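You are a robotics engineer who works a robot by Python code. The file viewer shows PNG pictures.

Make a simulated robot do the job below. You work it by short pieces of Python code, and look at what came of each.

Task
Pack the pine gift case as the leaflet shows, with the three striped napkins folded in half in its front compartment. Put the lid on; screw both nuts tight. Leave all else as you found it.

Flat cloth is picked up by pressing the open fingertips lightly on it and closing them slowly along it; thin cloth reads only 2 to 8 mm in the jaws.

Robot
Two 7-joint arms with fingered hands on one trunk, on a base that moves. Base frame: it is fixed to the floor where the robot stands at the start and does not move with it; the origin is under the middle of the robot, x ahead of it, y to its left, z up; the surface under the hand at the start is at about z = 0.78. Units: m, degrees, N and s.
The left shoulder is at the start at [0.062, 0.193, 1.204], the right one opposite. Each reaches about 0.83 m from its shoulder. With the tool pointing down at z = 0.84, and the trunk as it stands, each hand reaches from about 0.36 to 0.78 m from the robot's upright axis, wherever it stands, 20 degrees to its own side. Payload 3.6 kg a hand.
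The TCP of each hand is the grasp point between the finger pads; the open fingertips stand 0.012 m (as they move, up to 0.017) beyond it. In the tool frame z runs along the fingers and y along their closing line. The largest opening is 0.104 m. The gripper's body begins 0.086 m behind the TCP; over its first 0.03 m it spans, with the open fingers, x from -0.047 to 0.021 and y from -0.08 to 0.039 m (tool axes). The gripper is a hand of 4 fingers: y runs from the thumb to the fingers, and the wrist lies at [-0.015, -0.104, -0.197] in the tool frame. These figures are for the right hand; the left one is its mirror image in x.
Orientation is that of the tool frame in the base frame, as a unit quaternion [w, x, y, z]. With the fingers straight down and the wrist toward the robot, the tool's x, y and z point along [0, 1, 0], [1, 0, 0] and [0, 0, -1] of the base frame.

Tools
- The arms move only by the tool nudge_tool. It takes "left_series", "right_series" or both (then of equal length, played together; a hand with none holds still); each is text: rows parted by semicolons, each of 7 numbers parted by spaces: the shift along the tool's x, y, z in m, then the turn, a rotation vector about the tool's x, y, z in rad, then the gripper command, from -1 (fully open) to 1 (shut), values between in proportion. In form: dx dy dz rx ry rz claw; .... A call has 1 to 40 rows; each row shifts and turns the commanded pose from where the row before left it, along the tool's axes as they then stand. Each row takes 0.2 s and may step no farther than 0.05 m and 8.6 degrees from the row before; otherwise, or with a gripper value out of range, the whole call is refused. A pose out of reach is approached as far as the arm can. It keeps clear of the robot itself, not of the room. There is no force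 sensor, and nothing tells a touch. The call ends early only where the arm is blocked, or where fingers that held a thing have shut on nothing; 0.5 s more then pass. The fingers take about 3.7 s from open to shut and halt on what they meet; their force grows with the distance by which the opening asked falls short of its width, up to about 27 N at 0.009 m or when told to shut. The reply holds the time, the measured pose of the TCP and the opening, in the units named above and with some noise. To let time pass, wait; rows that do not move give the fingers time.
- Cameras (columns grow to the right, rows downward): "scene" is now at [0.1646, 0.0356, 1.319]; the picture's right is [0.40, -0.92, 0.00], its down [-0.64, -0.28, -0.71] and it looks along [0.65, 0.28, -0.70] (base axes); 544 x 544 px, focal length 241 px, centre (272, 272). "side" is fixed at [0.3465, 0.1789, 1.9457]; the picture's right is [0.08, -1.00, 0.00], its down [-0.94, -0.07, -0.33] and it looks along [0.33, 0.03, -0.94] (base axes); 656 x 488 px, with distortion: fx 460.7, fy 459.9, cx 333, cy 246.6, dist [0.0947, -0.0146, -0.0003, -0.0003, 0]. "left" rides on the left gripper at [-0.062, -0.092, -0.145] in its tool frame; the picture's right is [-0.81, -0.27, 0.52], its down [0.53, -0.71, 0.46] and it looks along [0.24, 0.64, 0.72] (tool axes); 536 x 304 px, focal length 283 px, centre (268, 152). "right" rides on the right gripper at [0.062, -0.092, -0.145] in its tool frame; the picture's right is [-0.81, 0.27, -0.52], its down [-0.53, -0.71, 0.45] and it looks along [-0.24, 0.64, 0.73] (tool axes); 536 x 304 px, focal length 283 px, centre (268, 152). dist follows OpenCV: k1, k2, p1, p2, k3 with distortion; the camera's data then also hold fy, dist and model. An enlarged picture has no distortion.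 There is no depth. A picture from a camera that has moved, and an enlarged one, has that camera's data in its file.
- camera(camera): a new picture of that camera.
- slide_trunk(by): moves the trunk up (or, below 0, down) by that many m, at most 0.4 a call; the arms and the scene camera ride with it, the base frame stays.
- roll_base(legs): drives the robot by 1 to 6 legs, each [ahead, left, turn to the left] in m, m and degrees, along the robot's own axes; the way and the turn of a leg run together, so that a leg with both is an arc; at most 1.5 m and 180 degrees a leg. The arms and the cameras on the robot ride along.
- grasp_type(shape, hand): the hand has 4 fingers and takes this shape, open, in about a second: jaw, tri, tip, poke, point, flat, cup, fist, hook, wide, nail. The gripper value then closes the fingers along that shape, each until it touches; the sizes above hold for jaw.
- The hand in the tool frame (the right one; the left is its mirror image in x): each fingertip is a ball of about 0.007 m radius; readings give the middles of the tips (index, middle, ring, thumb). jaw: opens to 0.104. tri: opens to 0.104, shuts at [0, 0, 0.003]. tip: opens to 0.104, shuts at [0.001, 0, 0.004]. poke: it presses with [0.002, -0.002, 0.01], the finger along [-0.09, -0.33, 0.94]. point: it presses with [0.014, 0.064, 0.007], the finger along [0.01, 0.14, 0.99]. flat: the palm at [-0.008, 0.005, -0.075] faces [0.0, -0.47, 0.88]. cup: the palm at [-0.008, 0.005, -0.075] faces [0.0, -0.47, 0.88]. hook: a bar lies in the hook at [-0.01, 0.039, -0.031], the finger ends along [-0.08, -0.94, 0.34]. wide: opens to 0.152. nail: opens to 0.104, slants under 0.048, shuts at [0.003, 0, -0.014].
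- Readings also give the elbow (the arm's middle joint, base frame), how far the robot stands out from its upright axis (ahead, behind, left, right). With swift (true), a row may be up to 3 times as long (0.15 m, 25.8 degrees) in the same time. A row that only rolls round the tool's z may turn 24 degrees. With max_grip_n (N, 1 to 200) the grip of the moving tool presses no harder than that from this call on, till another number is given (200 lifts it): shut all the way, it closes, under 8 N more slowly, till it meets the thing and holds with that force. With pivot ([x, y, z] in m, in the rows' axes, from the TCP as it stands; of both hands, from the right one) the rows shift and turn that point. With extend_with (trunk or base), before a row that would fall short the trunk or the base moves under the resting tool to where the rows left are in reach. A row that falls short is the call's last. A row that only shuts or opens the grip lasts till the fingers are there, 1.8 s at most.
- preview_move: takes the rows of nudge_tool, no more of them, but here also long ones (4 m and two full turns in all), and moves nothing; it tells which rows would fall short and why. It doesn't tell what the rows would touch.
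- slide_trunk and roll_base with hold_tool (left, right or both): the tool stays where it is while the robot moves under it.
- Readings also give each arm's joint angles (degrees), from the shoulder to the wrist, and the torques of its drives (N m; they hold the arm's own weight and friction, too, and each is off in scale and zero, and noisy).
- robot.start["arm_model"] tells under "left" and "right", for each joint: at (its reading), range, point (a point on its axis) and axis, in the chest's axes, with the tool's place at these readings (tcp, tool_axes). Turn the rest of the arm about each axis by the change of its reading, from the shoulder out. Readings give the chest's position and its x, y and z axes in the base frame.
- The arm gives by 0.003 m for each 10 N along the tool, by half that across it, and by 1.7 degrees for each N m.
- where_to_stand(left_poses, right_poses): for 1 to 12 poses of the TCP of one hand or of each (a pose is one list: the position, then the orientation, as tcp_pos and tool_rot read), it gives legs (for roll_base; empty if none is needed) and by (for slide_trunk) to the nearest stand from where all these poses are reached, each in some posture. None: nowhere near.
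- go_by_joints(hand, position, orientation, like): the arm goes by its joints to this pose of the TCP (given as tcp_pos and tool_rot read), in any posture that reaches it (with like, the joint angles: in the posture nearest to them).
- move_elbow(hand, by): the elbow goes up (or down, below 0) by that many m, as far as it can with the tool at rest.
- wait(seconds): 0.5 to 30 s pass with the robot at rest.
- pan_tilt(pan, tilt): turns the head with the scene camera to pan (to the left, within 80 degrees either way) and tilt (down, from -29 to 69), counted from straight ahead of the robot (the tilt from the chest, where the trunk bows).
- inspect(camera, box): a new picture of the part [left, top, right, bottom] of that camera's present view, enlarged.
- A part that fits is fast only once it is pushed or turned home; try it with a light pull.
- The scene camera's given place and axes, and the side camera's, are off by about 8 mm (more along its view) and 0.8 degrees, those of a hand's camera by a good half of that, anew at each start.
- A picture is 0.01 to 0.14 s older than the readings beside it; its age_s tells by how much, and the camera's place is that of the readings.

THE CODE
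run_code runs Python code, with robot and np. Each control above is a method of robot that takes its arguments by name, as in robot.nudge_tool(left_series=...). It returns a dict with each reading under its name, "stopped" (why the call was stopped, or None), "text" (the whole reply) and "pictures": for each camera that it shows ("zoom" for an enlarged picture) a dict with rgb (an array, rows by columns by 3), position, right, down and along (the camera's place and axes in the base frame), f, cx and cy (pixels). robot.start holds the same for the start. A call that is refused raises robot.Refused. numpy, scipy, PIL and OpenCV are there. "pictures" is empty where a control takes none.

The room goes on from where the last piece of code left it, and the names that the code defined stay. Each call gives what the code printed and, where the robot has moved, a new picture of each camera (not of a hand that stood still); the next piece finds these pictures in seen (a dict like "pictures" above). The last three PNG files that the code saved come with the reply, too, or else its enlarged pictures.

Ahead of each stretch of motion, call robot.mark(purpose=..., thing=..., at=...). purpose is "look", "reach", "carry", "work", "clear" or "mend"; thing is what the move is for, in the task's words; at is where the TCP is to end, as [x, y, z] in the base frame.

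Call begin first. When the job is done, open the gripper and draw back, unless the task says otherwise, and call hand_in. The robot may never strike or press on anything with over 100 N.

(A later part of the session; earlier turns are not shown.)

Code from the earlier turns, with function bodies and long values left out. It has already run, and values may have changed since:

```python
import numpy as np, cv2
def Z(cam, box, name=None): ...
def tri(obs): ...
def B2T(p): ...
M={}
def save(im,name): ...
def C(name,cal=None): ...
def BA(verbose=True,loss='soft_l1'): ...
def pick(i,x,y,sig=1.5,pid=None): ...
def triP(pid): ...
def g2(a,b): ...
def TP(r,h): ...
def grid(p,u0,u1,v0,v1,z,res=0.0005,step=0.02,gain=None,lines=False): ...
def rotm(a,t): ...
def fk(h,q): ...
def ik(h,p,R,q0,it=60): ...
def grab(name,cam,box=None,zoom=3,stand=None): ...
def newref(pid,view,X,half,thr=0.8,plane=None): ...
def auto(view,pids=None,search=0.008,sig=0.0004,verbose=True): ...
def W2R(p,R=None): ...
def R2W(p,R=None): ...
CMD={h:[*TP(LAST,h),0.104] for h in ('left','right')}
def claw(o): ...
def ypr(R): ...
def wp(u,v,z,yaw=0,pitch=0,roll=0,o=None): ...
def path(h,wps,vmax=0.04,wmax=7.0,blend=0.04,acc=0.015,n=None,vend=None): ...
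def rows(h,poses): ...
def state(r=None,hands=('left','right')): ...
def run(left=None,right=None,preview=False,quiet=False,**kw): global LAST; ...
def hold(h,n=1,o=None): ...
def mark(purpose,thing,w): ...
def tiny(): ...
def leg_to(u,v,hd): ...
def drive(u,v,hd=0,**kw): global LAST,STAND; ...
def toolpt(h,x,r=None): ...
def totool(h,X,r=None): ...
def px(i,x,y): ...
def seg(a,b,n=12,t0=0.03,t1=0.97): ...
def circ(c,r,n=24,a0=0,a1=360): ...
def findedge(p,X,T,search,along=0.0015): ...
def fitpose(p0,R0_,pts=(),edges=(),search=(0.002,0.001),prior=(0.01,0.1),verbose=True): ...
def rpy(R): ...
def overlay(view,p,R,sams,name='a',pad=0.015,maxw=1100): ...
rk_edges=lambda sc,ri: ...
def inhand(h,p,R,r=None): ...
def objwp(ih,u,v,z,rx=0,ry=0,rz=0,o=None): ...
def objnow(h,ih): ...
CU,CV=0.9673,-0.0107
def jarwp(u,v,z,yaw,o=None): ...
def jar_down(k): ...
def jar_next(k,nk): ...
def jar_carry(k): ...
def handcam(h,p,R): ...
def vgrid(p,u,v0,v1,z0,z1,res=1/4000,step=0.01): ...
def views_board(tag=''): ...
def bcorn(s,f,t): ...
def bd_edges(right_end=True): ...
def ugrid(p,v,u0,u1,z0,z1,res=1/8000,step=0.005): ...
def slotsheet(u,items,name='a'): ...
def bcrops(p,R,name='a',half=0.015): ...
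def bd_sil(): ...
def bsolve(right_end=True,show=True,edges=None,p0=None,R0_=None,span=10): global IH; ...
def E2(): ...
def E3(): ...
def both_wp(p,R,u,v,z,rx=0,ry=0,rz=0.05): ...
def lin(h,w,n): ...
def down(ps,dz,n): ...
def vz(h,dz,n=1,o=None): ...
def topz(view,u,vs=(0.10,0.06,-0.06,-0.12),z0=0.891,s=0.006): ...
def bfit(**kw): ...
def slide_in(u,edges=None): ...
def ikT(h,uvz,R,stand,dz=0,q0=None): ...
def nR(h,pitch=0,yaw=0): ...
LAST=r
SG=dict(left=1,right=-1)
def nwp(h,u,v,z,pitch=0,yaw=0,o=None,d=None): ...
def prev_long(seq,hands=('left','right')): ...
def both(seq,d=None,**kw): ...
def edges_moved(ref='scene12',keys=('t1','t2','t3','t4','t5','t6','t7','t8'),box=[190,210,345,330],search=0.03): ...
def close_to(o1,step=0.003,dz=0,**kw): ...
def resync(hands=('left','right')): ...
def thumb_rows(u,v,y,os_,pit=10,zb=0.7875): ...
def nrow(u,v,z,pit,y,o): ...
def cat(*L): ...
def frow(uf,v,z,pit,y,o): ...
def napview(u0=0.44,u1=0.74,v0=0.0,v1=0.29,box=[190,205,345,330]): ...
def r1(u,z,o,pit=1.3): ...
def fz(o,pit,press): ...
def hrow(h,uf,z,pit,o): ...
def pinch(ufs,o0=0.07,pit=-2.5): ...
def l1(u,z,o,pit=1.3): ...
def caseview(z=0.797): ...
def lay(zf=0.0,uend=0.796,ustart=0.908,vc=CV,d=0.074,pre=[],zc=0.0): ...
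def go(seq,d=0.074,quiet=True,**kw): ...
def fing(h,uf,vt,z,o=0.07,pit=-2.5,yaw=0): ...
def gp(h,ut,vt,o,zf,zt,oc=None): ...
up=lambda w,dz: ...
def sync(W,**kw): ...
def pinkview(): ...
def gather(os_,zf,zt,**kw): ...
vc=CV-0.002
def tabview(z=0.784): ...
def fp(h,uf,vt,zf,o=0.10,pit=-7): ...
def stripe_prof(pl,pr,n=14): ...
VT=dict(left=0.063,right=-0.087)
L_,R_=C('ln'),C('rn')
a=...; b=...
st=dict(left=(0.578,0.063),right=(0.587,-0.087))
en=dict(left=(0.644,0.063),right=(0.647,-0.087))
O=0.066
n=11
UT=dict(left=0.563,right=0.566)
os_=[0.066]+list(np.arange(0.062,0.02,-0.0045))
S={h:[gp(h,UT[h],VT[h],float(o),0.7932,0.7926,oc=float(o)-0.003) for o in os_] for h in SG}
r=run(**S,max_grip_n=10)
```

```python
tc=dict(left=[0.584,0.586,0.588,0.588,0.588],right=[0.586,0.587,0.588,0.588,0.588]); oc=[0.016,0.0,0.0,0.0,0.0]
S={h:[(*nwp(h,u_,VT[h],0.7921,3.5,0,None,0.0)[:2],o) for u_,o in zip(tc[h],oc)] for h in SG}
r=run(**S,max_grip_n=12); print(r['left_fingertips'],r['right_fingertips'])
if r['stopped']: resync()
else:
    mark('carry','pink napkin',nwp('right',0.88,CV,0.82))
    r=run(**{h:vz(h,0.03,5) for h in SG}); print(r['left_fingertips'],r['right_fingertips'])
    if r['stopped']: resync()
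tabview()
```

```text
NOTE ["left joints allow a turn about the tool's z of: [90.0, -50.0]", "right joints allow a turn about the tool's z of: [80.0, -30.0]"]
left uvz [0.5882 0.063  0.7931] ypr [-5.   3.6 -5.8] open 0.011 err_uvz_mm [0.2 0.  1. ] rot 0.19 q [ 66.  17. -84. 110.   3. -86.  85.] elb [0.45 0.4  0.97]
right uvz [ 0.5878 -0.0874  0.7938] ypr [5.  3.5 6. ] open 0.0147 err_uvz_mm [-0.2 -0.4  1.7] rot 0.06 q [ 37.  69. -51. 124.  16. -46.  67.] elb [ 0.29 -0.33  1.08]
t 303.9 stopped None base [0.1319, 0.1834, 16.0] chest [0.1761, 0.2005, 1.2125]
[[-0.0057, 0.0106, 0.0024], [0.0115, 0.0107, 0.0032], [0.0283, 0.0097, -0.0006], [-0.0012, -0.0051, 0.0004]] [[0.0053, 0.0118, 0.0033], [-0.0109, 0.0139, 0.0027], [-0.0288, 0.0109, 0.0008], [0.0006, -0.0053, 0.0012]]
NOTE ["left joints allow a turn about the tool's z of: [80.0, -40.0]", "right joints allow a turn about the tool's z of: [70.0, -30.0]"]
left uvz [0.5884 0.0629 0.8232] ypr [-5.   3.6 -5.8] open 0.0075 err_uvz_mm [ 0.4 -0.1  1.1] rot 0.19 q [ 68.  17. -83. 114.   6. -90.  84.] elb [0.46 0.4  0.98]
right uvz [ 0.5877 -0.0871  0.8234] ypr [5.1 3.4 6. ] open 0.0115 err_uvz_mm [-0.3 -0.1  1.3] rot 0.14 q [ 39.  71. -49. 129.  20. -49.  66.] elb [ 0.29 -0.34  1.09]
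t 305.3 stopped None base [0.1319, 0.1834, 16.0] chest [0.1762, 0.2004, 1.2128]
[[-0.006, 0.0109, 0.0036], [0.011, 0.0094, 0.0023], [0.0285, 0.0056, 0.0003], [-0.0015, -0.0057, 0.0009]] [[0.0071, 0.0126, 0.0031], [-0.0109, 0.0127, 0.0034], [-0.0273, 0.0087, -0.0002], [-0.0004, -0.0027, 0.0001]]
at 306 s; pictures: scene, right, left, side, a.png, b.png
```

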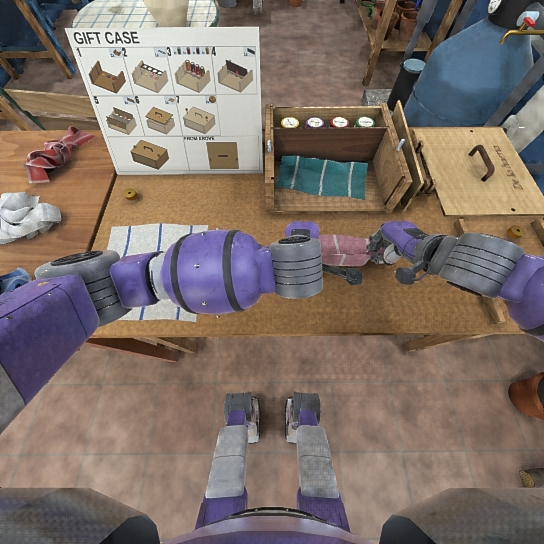

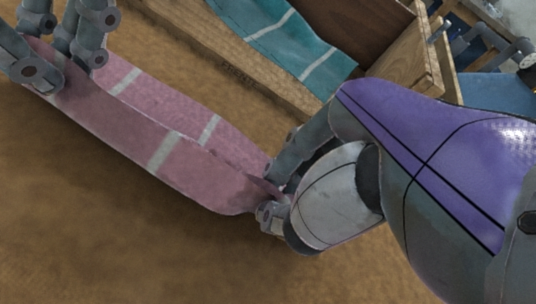

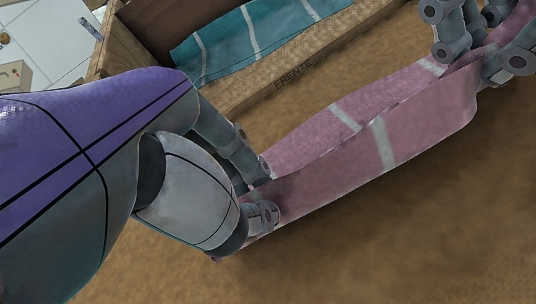

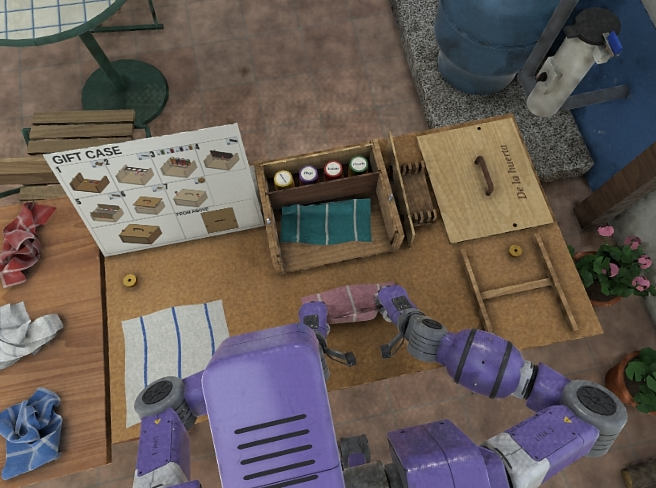

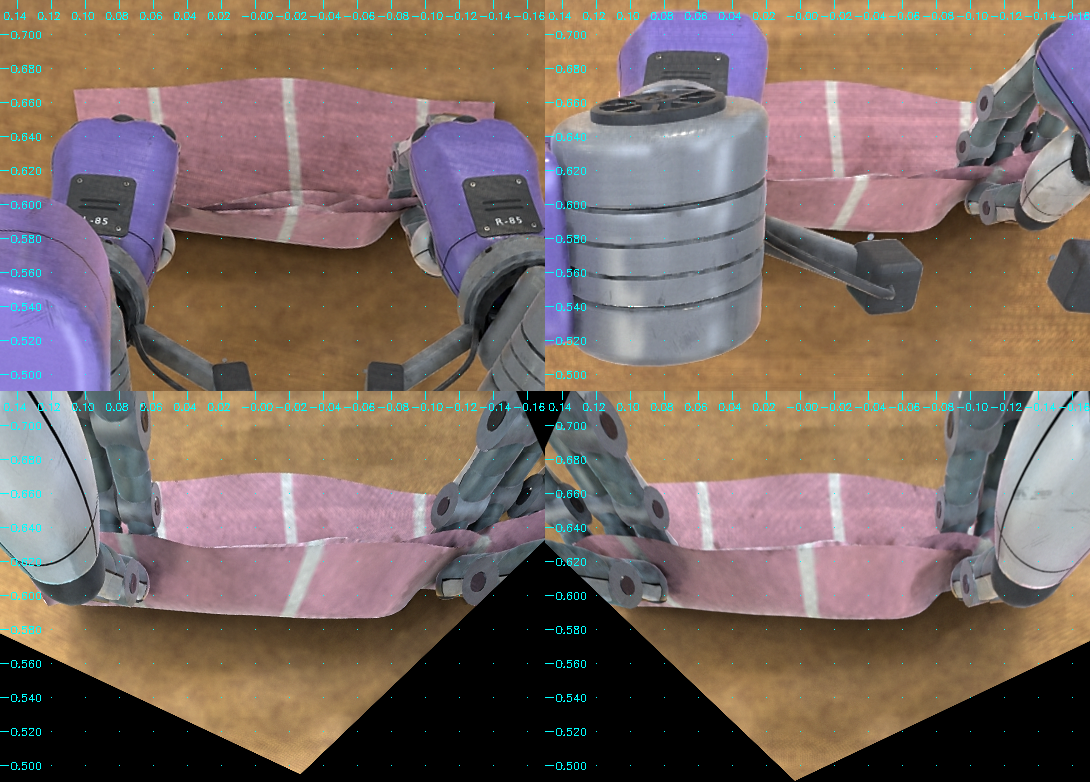

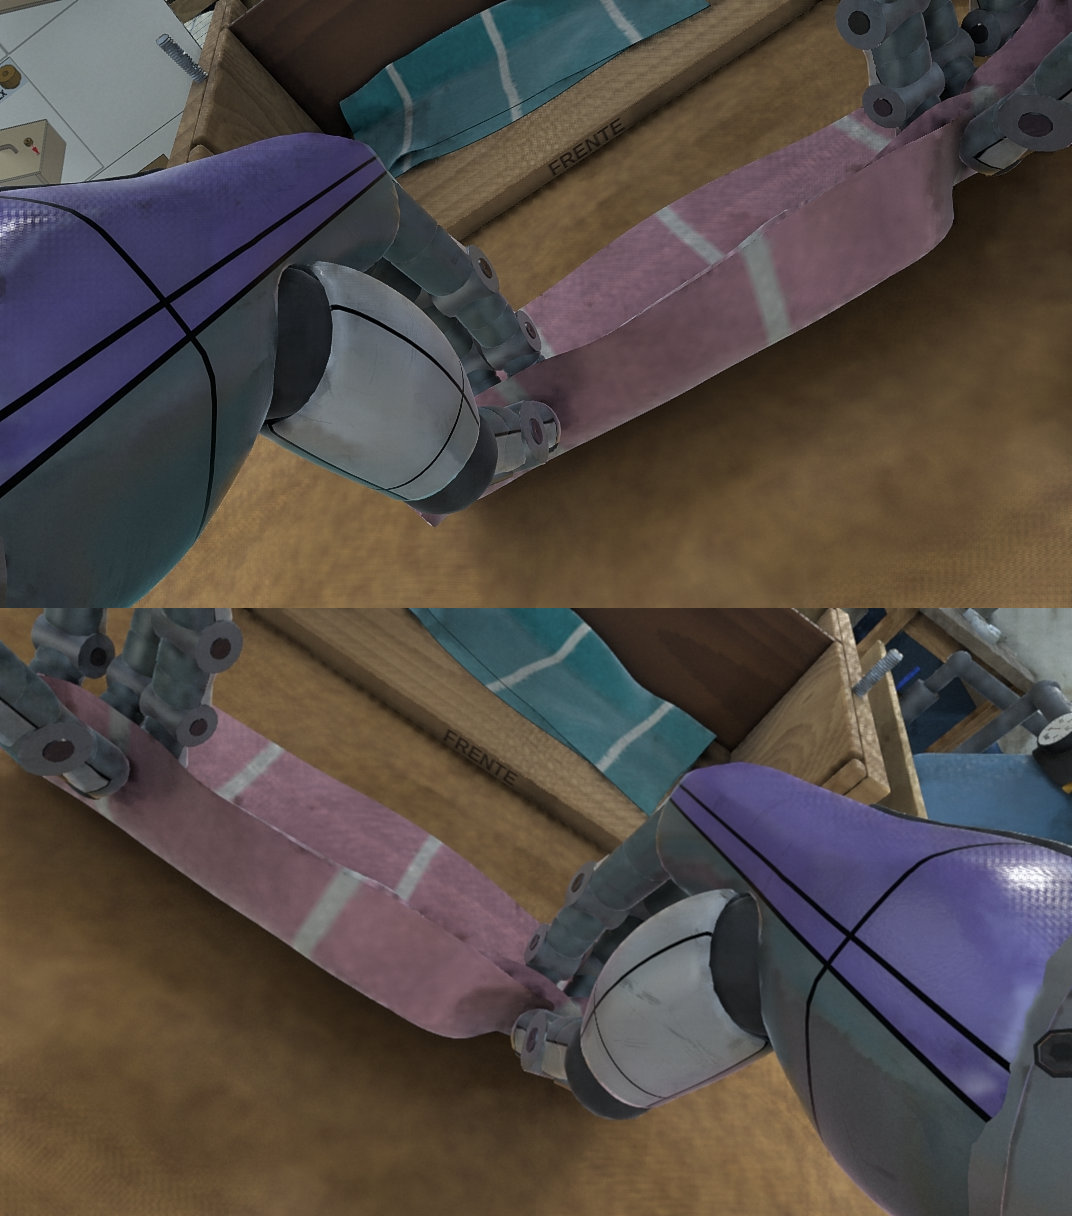

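```python
vc=-0.012
ok=go([(0.598,vc,0.87,10,0,0.0),(0.63,vc,0.905,15,0,0.0),(0.69,vc,0.905,18,0,0.0)],d=0.075,acc=0.005,vmax=0.02,blend=0.03,quiet=False)
def hangview(u=0.70):
    grab('ln','left',None,2); grab('rn','right',None,2); grab('sn','scene',[250,150,440,280],4)
    save(np.vstack([M['ln']['rgb'],M['rn']['rgb']]),'b')
    save(np.vstack([vgrid(C(v),u,-0.17,0.15,0.77,0.94,1/2400,0.02) for v in ('ln','rn','sn')]),'a')
hangview()
```

```text
NOTE ["left joints allow a turn about the tool's z of: [80.0, -50.0]", "right joints allow a turn about the tool's z of: [80.0, -30.0]"]
left uvz [0.69   0.0627 0.9058] ypr [-5.1 17.9 -5.8] open 0.0075 err_uvz_mm [ 0.  -0.3  0.8] rot 0.25 q [ 77.  17. -78. 110.   2. -85.  80.] elb [0.49 0.4  1.02]
right uvz [ 0.69   -0.0876  0.9057] ypr [ 5.1 17.8  6. ] open 0.0103 err_uvz_mm [-0.  -0.6  0.7] rot 0.23 q [ 51.  67. -46. 123.  21. -46.  62.] elb [ 0.32 -0.33  1.09]
t 308.3 stopped None base [0.1319, 0.1834, 16.0] chest [0.1762, 0.2004, 1.213]
at 309 s; pictures: scene, right, left, side, b.png, a.png
```

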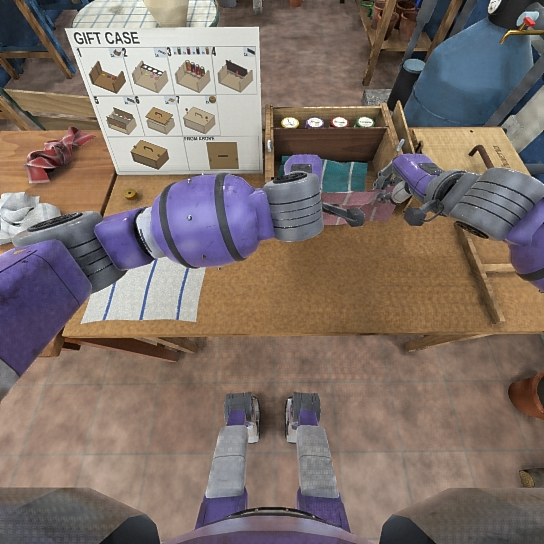

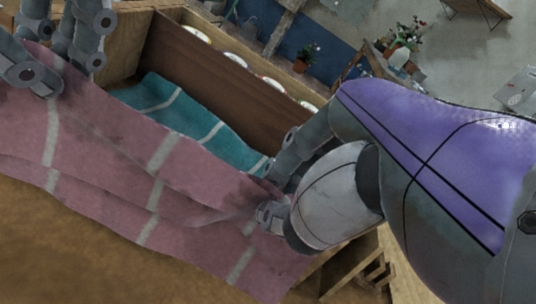

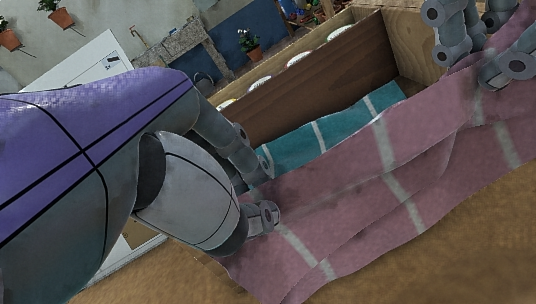

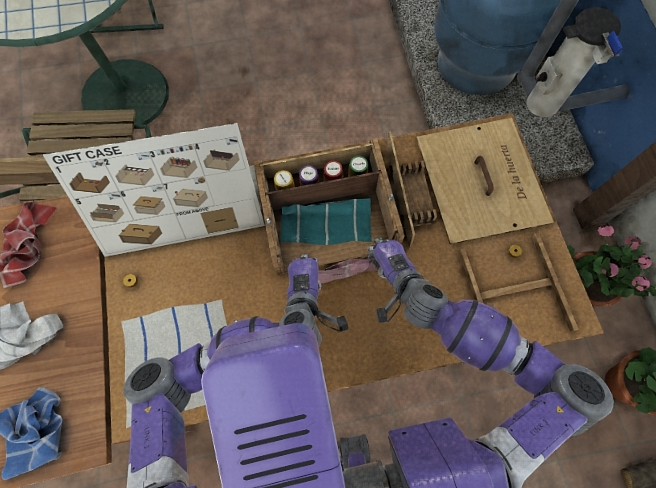

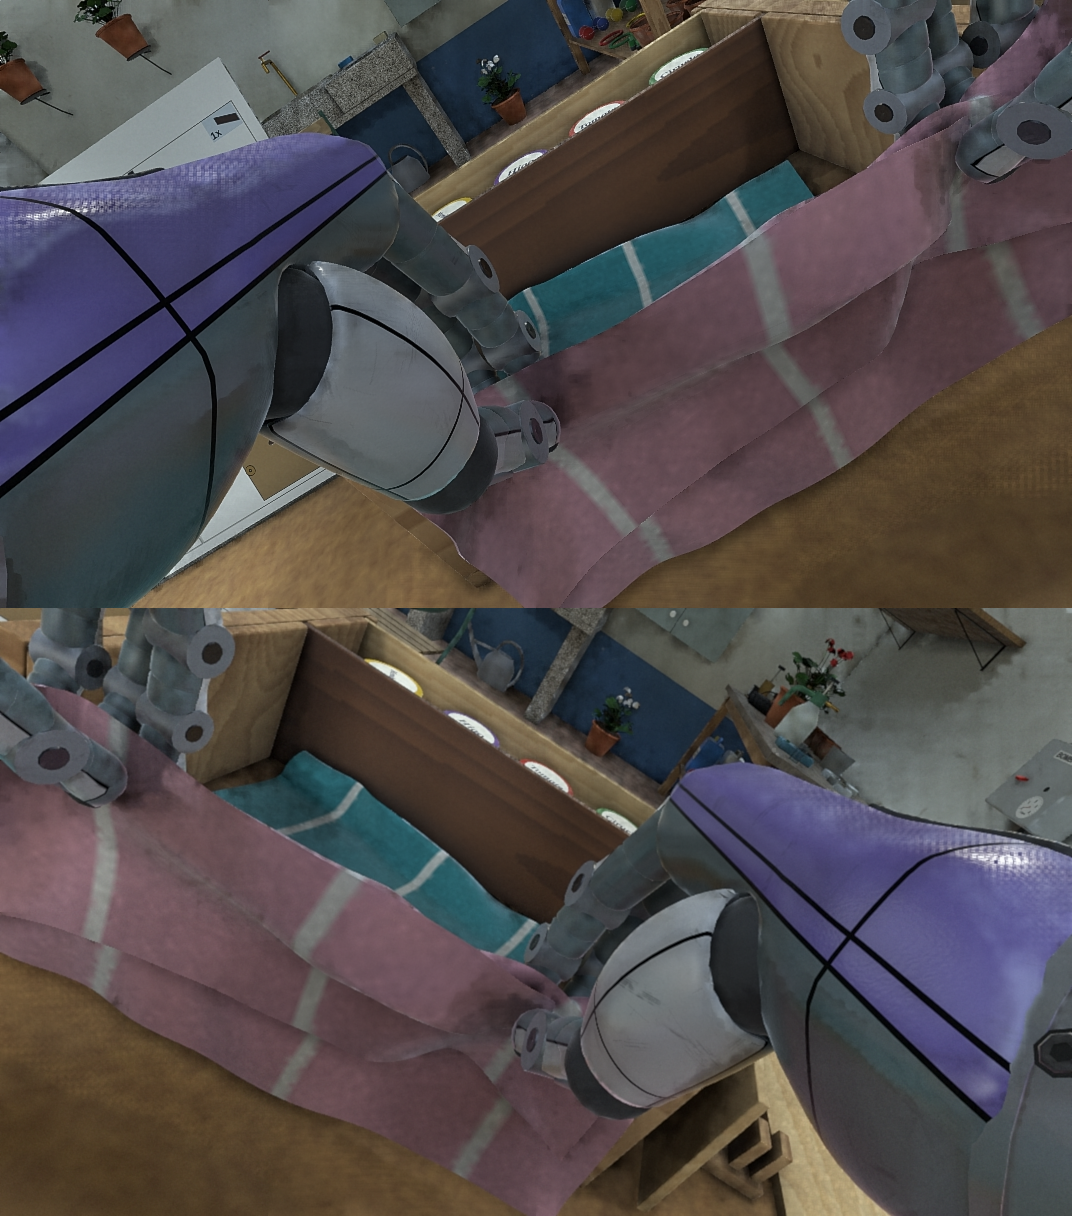

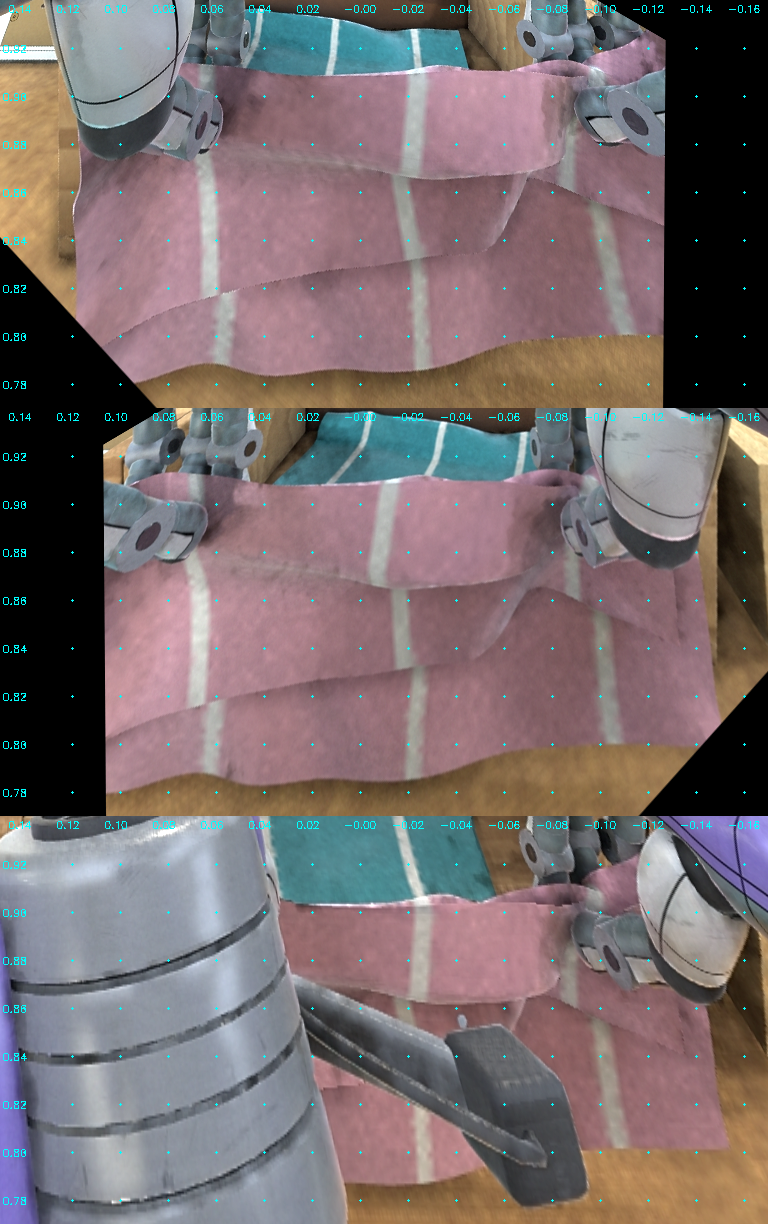

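```python
vc=-0.0125
ok=go([(0.735,vc,0.900,18,0,0.0),(0.795,vc,0.889,19,0,0.0),(0.85,vc,0.848,23,0,0.0),(0.882,vc,0.823,27,0,0.0)],d=0.074,acc=0.006,vmax=0.016,blend=0.02,quiet=False)
caseview(); save(np.vstack([M['ln']['rgb'],M['rn']['rgb']]),'b')
```

```text
NOTE ["left joints allow a turn about the tool's z of: [60.0, -40.0]", "right joints allow a turn about the tool's z of: [120.0, -10.0]"]
left uvz [0.8824 0.0612 0.8245] ypr [-5.3 26.9 -5.9] open 0.0075 err_uvz_mm [ 0.4 -0.3  1.5] rot 0.3 q [ 81.   0. -77.  49.  -9. -39.  85.] elb [0.51 0.31 1.03]
right uvz [ 0.8821 -0.0873  0.824 ] ypr [ 4.8 26.9  5.9] open 0.0103 err_uvz_mm [ 0.1 -0.8  1. ] rot 0.26 q [ 67.  36. -52.  67.  22. -19.  41.] elb [ 0.43 -0.22  1.02]
t 312.5 stopped None base [0.1319, 0.1833, 16.0] chest [0.1763, 0.2003, 1.2126]
at 313 s; pictures: scene, right, left, side, a.png, b.png
```

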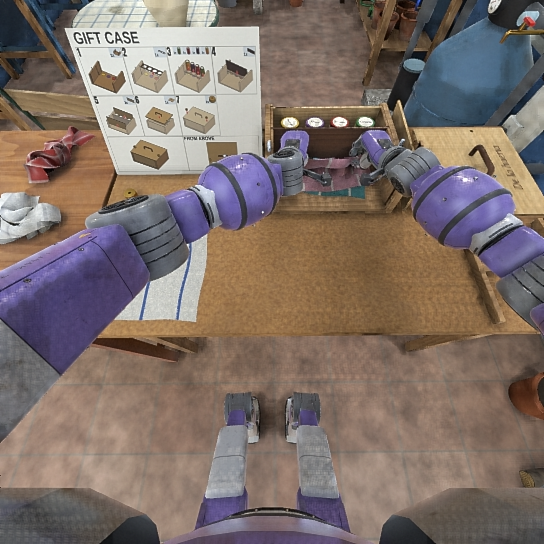

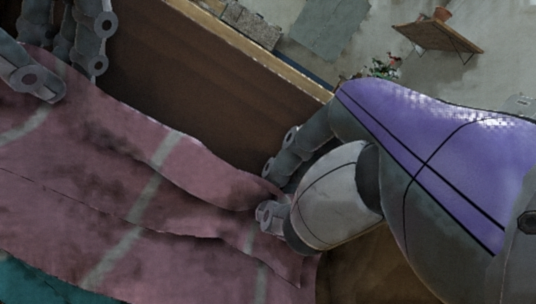

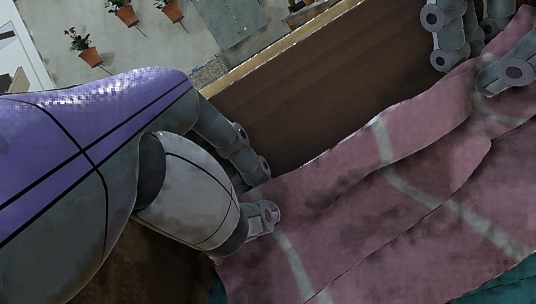

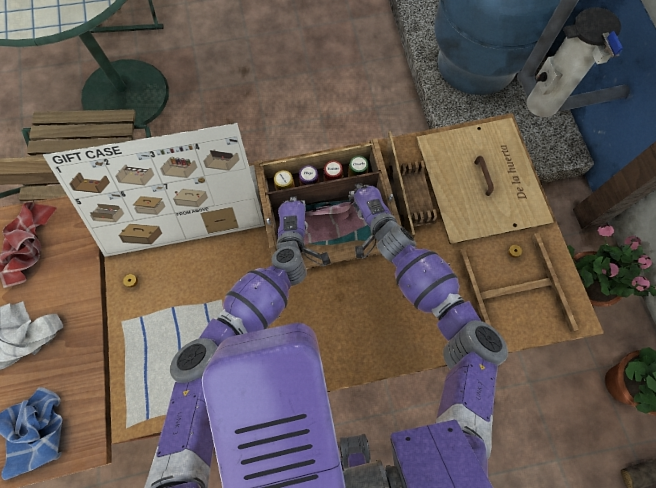

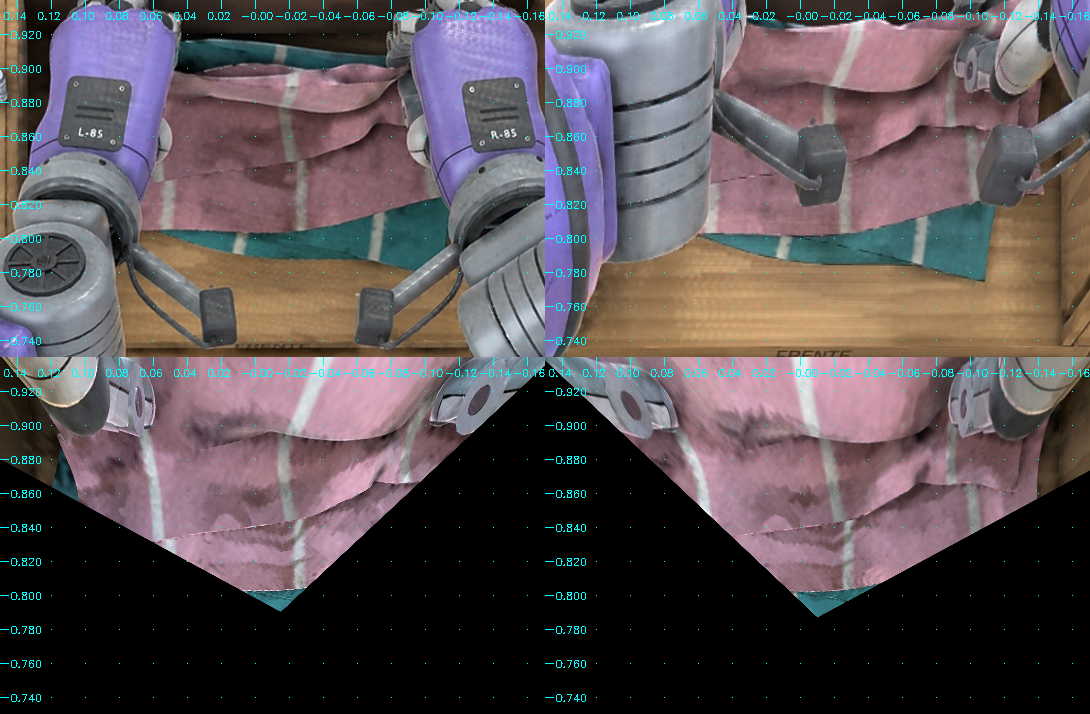

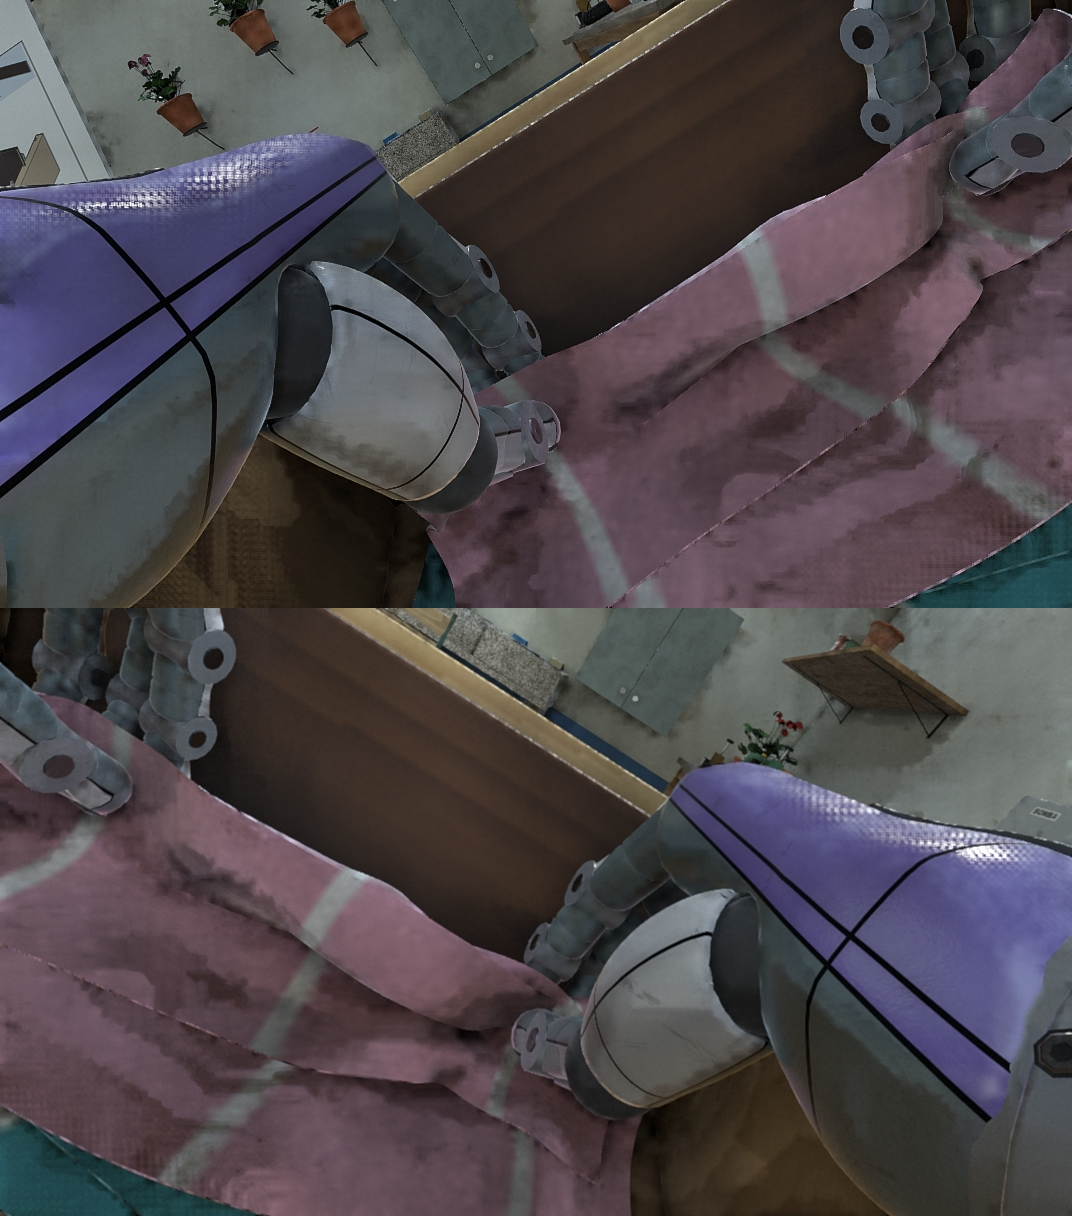

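```python
mark('work','pink napkin',fp('right',0.83,-0.092,0.81,0.07,-4))
P=lin('right',nwp('right',0.882,vc,0.826,27,0,0.024,0.074),3)
r=run(right=P,quiet=True)
if r['stopped']: resync(['right'])
P=path('right',[nwp('right',0.885,vc,0.855,25,0,0.028,0.074),nwp('right',0.85,vc,0.862,10,0,0.05,0.074),fp('right',0.872,-0.088,0.845,0.07,-4)],vmax=0.015,wmax=5,acc=0.005,blend=0.015)
r=run(right=P,preview=True)
if 'every row is in reach' in r['text']: r=run(right=P)
caseview(0.80); save(np.vstack([M['ln']['rgb'],M['rn']['rgb']]),'b')
```

```text
NOTE ["right joints allow a turn about the tool's z of: [120.0, -10.0]"]
10 rows; every row is in reach
right fingertips at the last pose, as now bent (base frame): [[0.835, 0.163, 0.844], [0.841, 0.147, 0.842], [0.849, 0.132, 0.845], [0.801, 0.143, 0.847]]
NOTE ["right joints allow a turn about the tool's z of: [90.0, -50.0]"]
right uvz [ 0.8295 -0.0888  0.8488] ypr [ 4.8 -4.1  6.2] open 0.07 err_uvz_mm [ 0.  -0.8  0.8] rot 0.34 q [ 84.  39. -65.  69.  59. -53.  25.] elb [ 0.47 -0.23  1.08]
t 315.9 stopped None base [0.1319, 0.1834, 16.0] chest [0.1764, 0.2005, 1.2123]
at 316 s; pictures: scene, right, side, a.png, b.png
```

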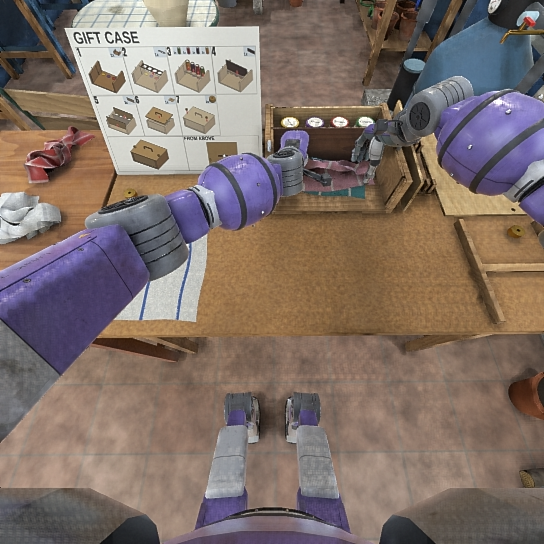

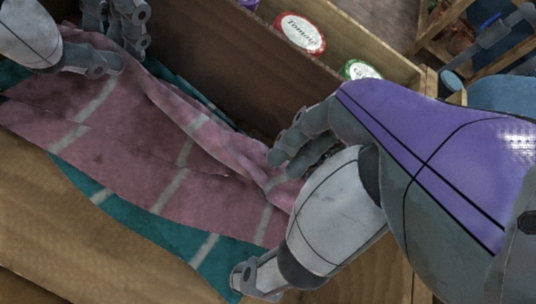

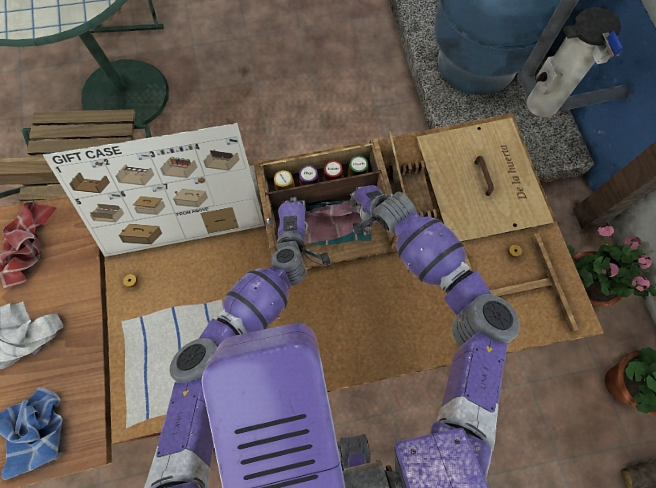

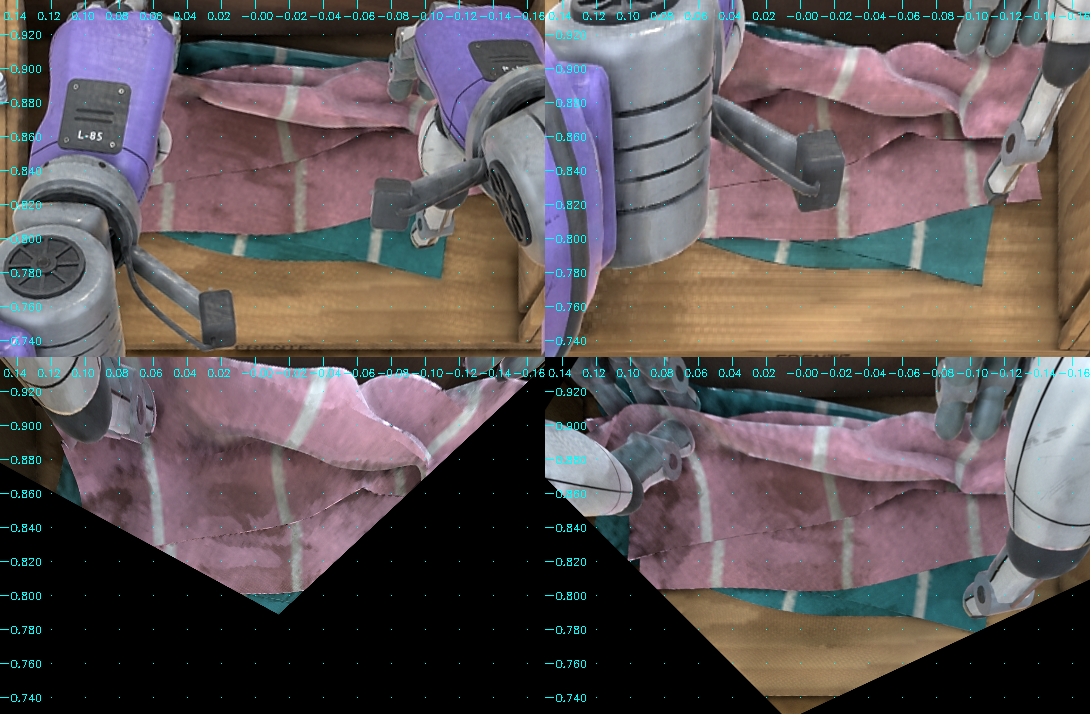

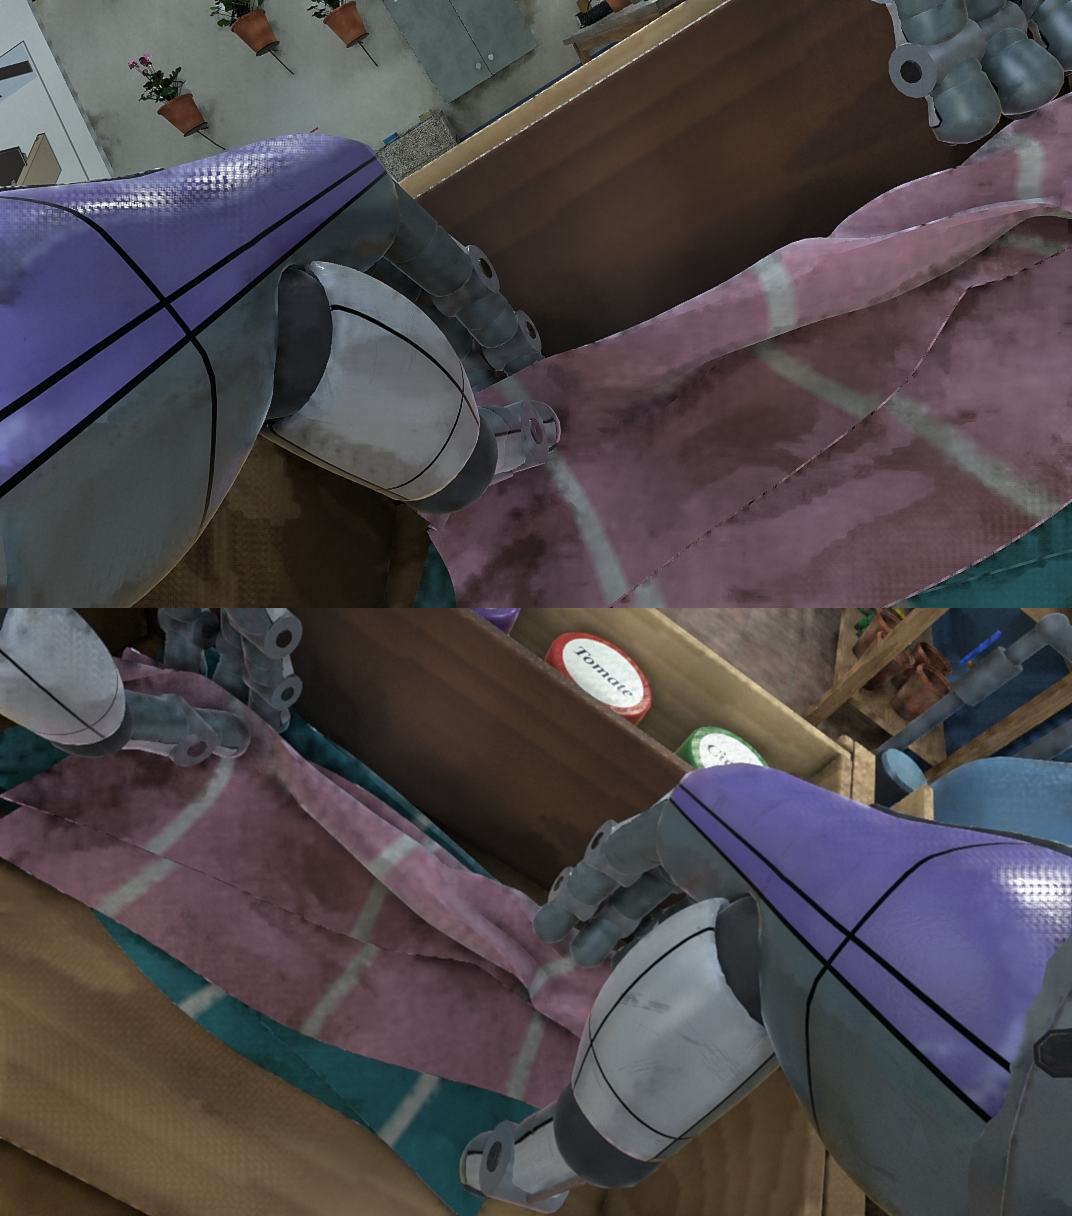

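```python
def tipw(h,u,v,zeq,o,yaw,pit,roll,k=1):
    """pose that puts finger k's tip (1 middle, 0 index) over (u,v); zeq as in fp"""
    s=1 if h=='right' else -1
    t=np.array([s*[0.0063,-0.011][k],o/2+0.0075,0.0043])
    p,R,_=wp(u,v,zeq-0.0055,yaw,pit,roll); return (p-R@t,R,o)
print(B2T(tipw('right',0.872,-0.0955,0.845,0.07,5,-4,6)[0]),B2T(CMD['right'][0]))
f=lambda u,v,z:tipw('right',u,v,z,0.07,20,-4,4)
P=path('right',[f(0.855,-0.03,0.838),f(0.855,-0.022,0.82),f(0.856,-0.022,0.8082)],vmax=0.015,wmax=5,acc=0.005,vend=0.002,blend=0.012)
P+=[f(0.856-0.0045*k,-0.022-0.0005*k,0.8082) for k in (1,2,3,4)]
r=run(right=P,preview=True)
if 'every row is in reach' in r['text']: r=run(right=P); print(r['right_fingertips'])
caseview(0.80); save(np.vstack([M['ln']['rgb'],M['rn']['rgb']]),'b')
```

```text
[ 0.8288 -0.0889  0.8479] [ 0.8291 -0.0882  0.848 ]
15 rows; every row is in reach
right fingertips at the last pose, as now bent (base frame): [[0.8, 0.227, 0.805], [0.81, 0.213, 0.804], [0.821, 0.2, 0.807], [0.736, 0.172, 0.812]]
NOTE ["right joints allow a turn about the tool's z of: [110.0, -50.0]"]
right uvz [ 0.7947 -0.0297  0.812 ] ypr [20.1 -3.9  3.8] open 0.07 err_uvz_mm [-0.1 -1.4  1.3] rot 0.24 q [ 81.  38. -68.  74.  59. -50.  17.] elb [ 0.47 -0.22  1.06]
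t 319.5 stopped None base [0.1319, 0.1834, 16.0] chest [0.1764, 0.2005, 1.2122]
[[0.0053, 0.0418, 0.0041], [-0.011, 0.0422, 0.0042], [-0.0278, 0.0434, 0.0003], [0.0002, -0.0438, 0.003]]
at 319 s; pictures: scene, right, side, a.png, b.png
```

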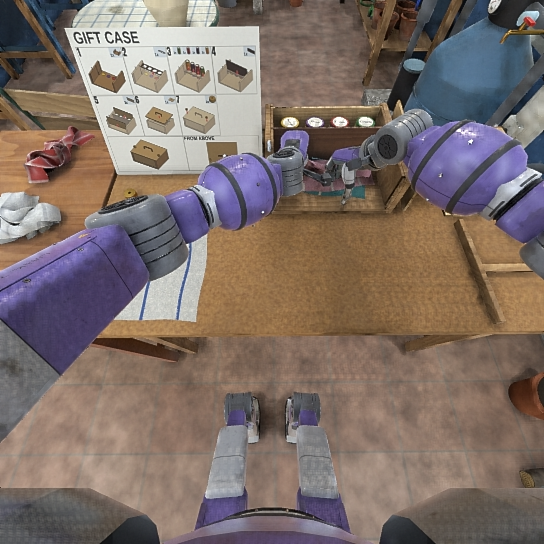

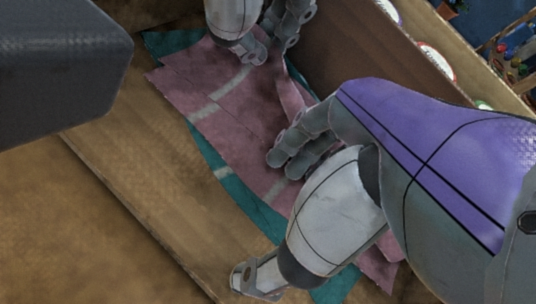

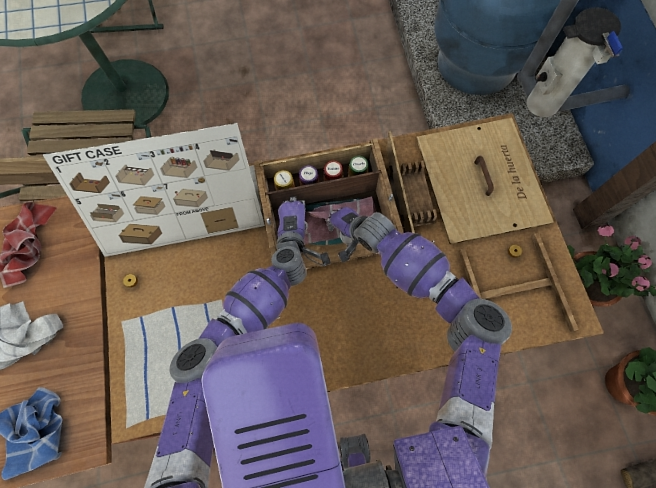

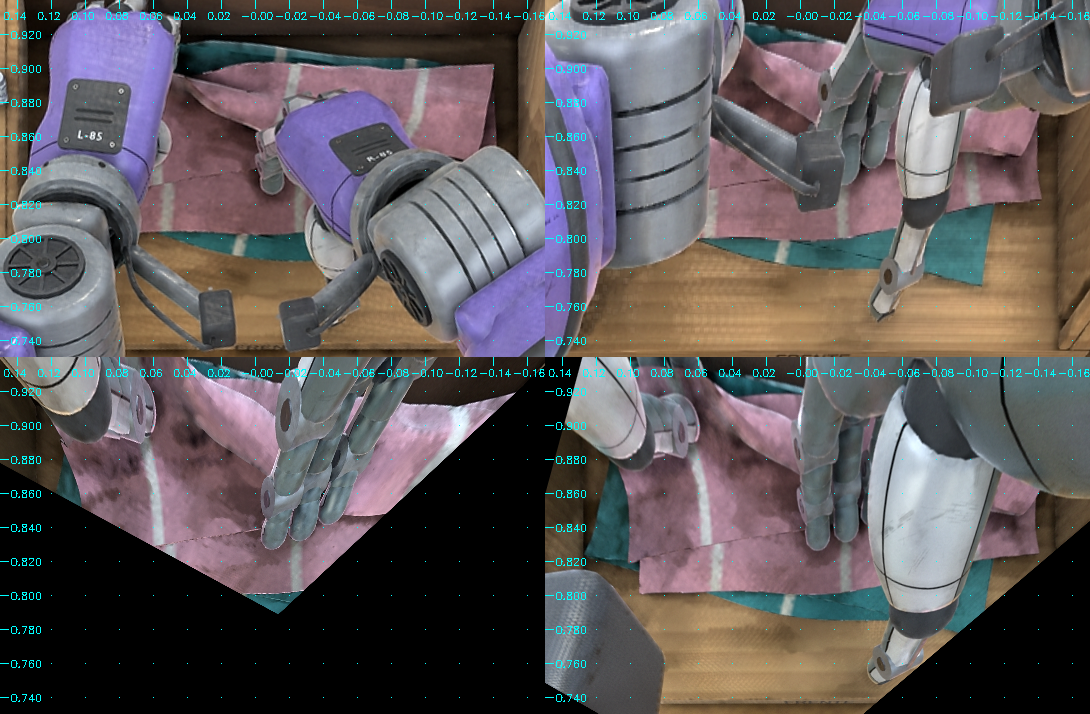

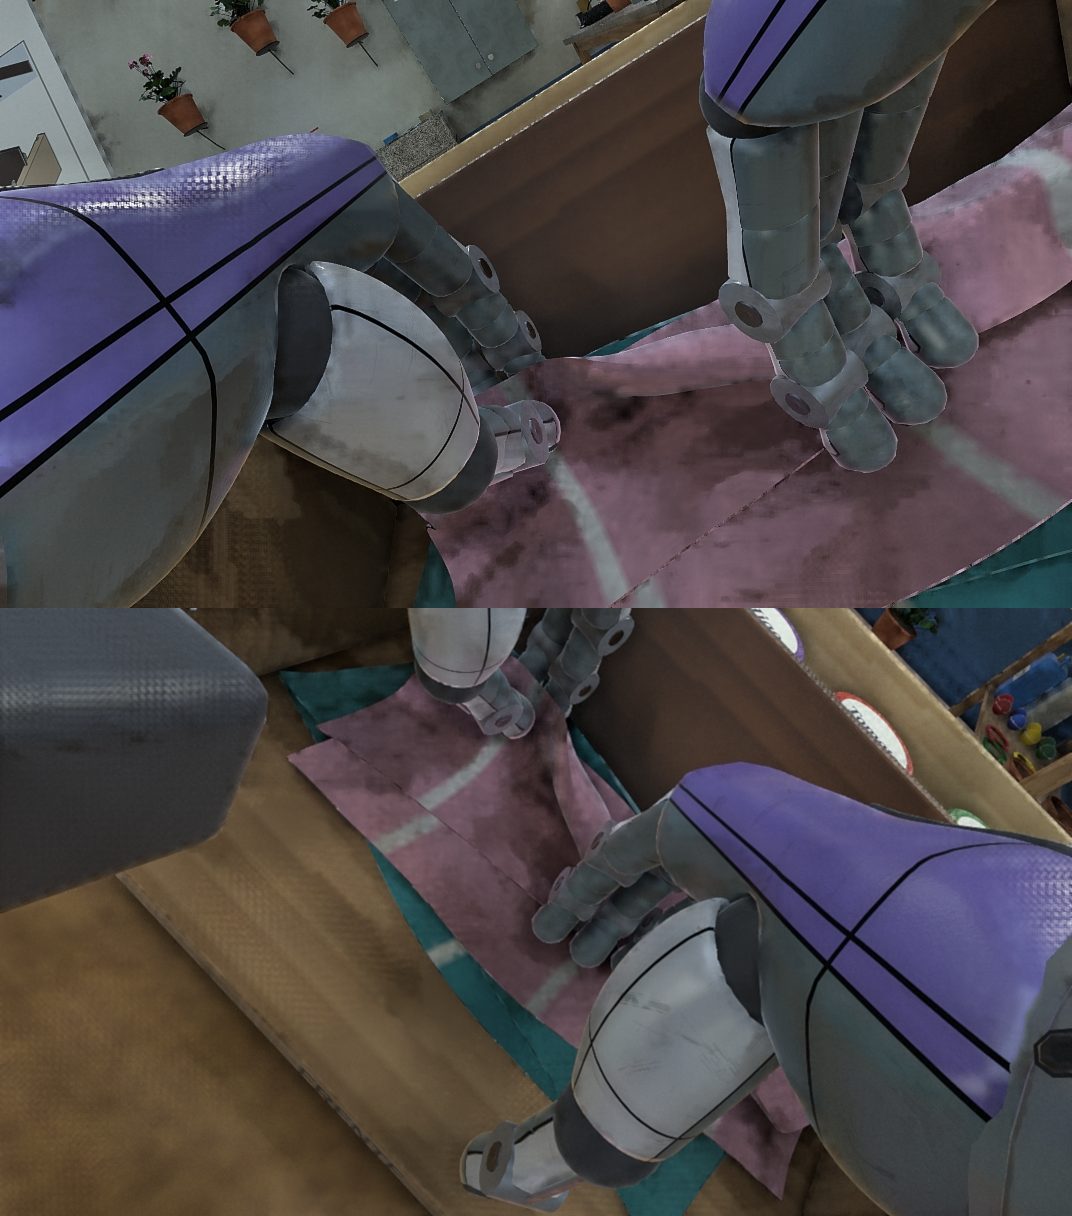

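```python
fr=lambda u,v,z:tipw('right',u,v,z,0.07,5,-4,6)
fl=lambda u,v,z:tipw('left',u,v,z,0.07,-5,-4,-6)
PL=lin('left',nwp('left',0.887,vc,0.825,28,0,0.022,0.074),3)
PR=lin('right',f(0.836,-0.035,0.835),3)
r=run(left=PL,right=PR,quiet=True)
if r['stopped']: resync()
W=dict(left=[nwp('left',0.892,vc,0.858,27,0,0.026,0.074),nwp('left',0.85,vc,0.865,12,0,0.05,0.074),fl(0.848,0.03,0.84)],right=[fr(0.84,-0.097,0.845)])
S=dict(left=path('left',W['left'],vmax=0.015,wmax=5,acc=0.005,blend=0.015),right=path('right',W['right'],vmax=0.015,wmax=5,acc=0.005))
r=run(**S,preview=True)
if 'every row is in reach' in r['text']: r=run(**S)
caseview(0.80); save(np.vstack([M['ln']['rgb'],M['rn']['rgb']]),'b')
```

```text
NOTE ["left joints allow a turn about the tool's z of: [60.0, -40.0]", "right joints allow a turn about the tool's z of: [110.0, -60.0]"]
12 rows; every row is in reach
left fingertips at the last pose, as now bent (base frame): [[0.784, 0.248, 0.839], [0.782, 0.265, 0.838], [0.777, 0.281, 0.84], [0.746, 0.246, 0.842]]
right fingertips at the last pose, as now bent (base frame): [[0.826, 0.16, 0.843], [0.833, 0.144, 0.841], [0.84, 0.128, 0.843], [0.75, 0.123, 0.849]]
NOTE ["left joints allow a turn about the tool's z of: [50.0, -30.0]", "right joints allow a turn about the tool's z of: [40.0, -60.0]"]
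left uvz [0.8058 0.0228 0.8442] ypr [-5.1 -3.9 -6. ] open 0.0725 err_uvz_mm [ 0.6 -0.4  1.3] rot 0.21 q [ 92.  -4. -80.  51.  40. -60.  60.] elb [0.53 0.28 1.09]
right uvz [ 0.7968 -0.0913  0.8487] ypr [ 5.  -4.2  6. ] open 0.07 err_uvz_mm [-0.4 -1.1  0.8] rot 0.23 q [ 81.  45. -64.  79.  56. -54.  30.] elb [ 0.45 -0.25  1.08]
t 323.4 stopped None base [0.1319, 0.1834, 16.0] chest [0.1762, 0.2003, 1.213]
at 323 s; pictures: scene, right, left, side, a.png, b.png
```

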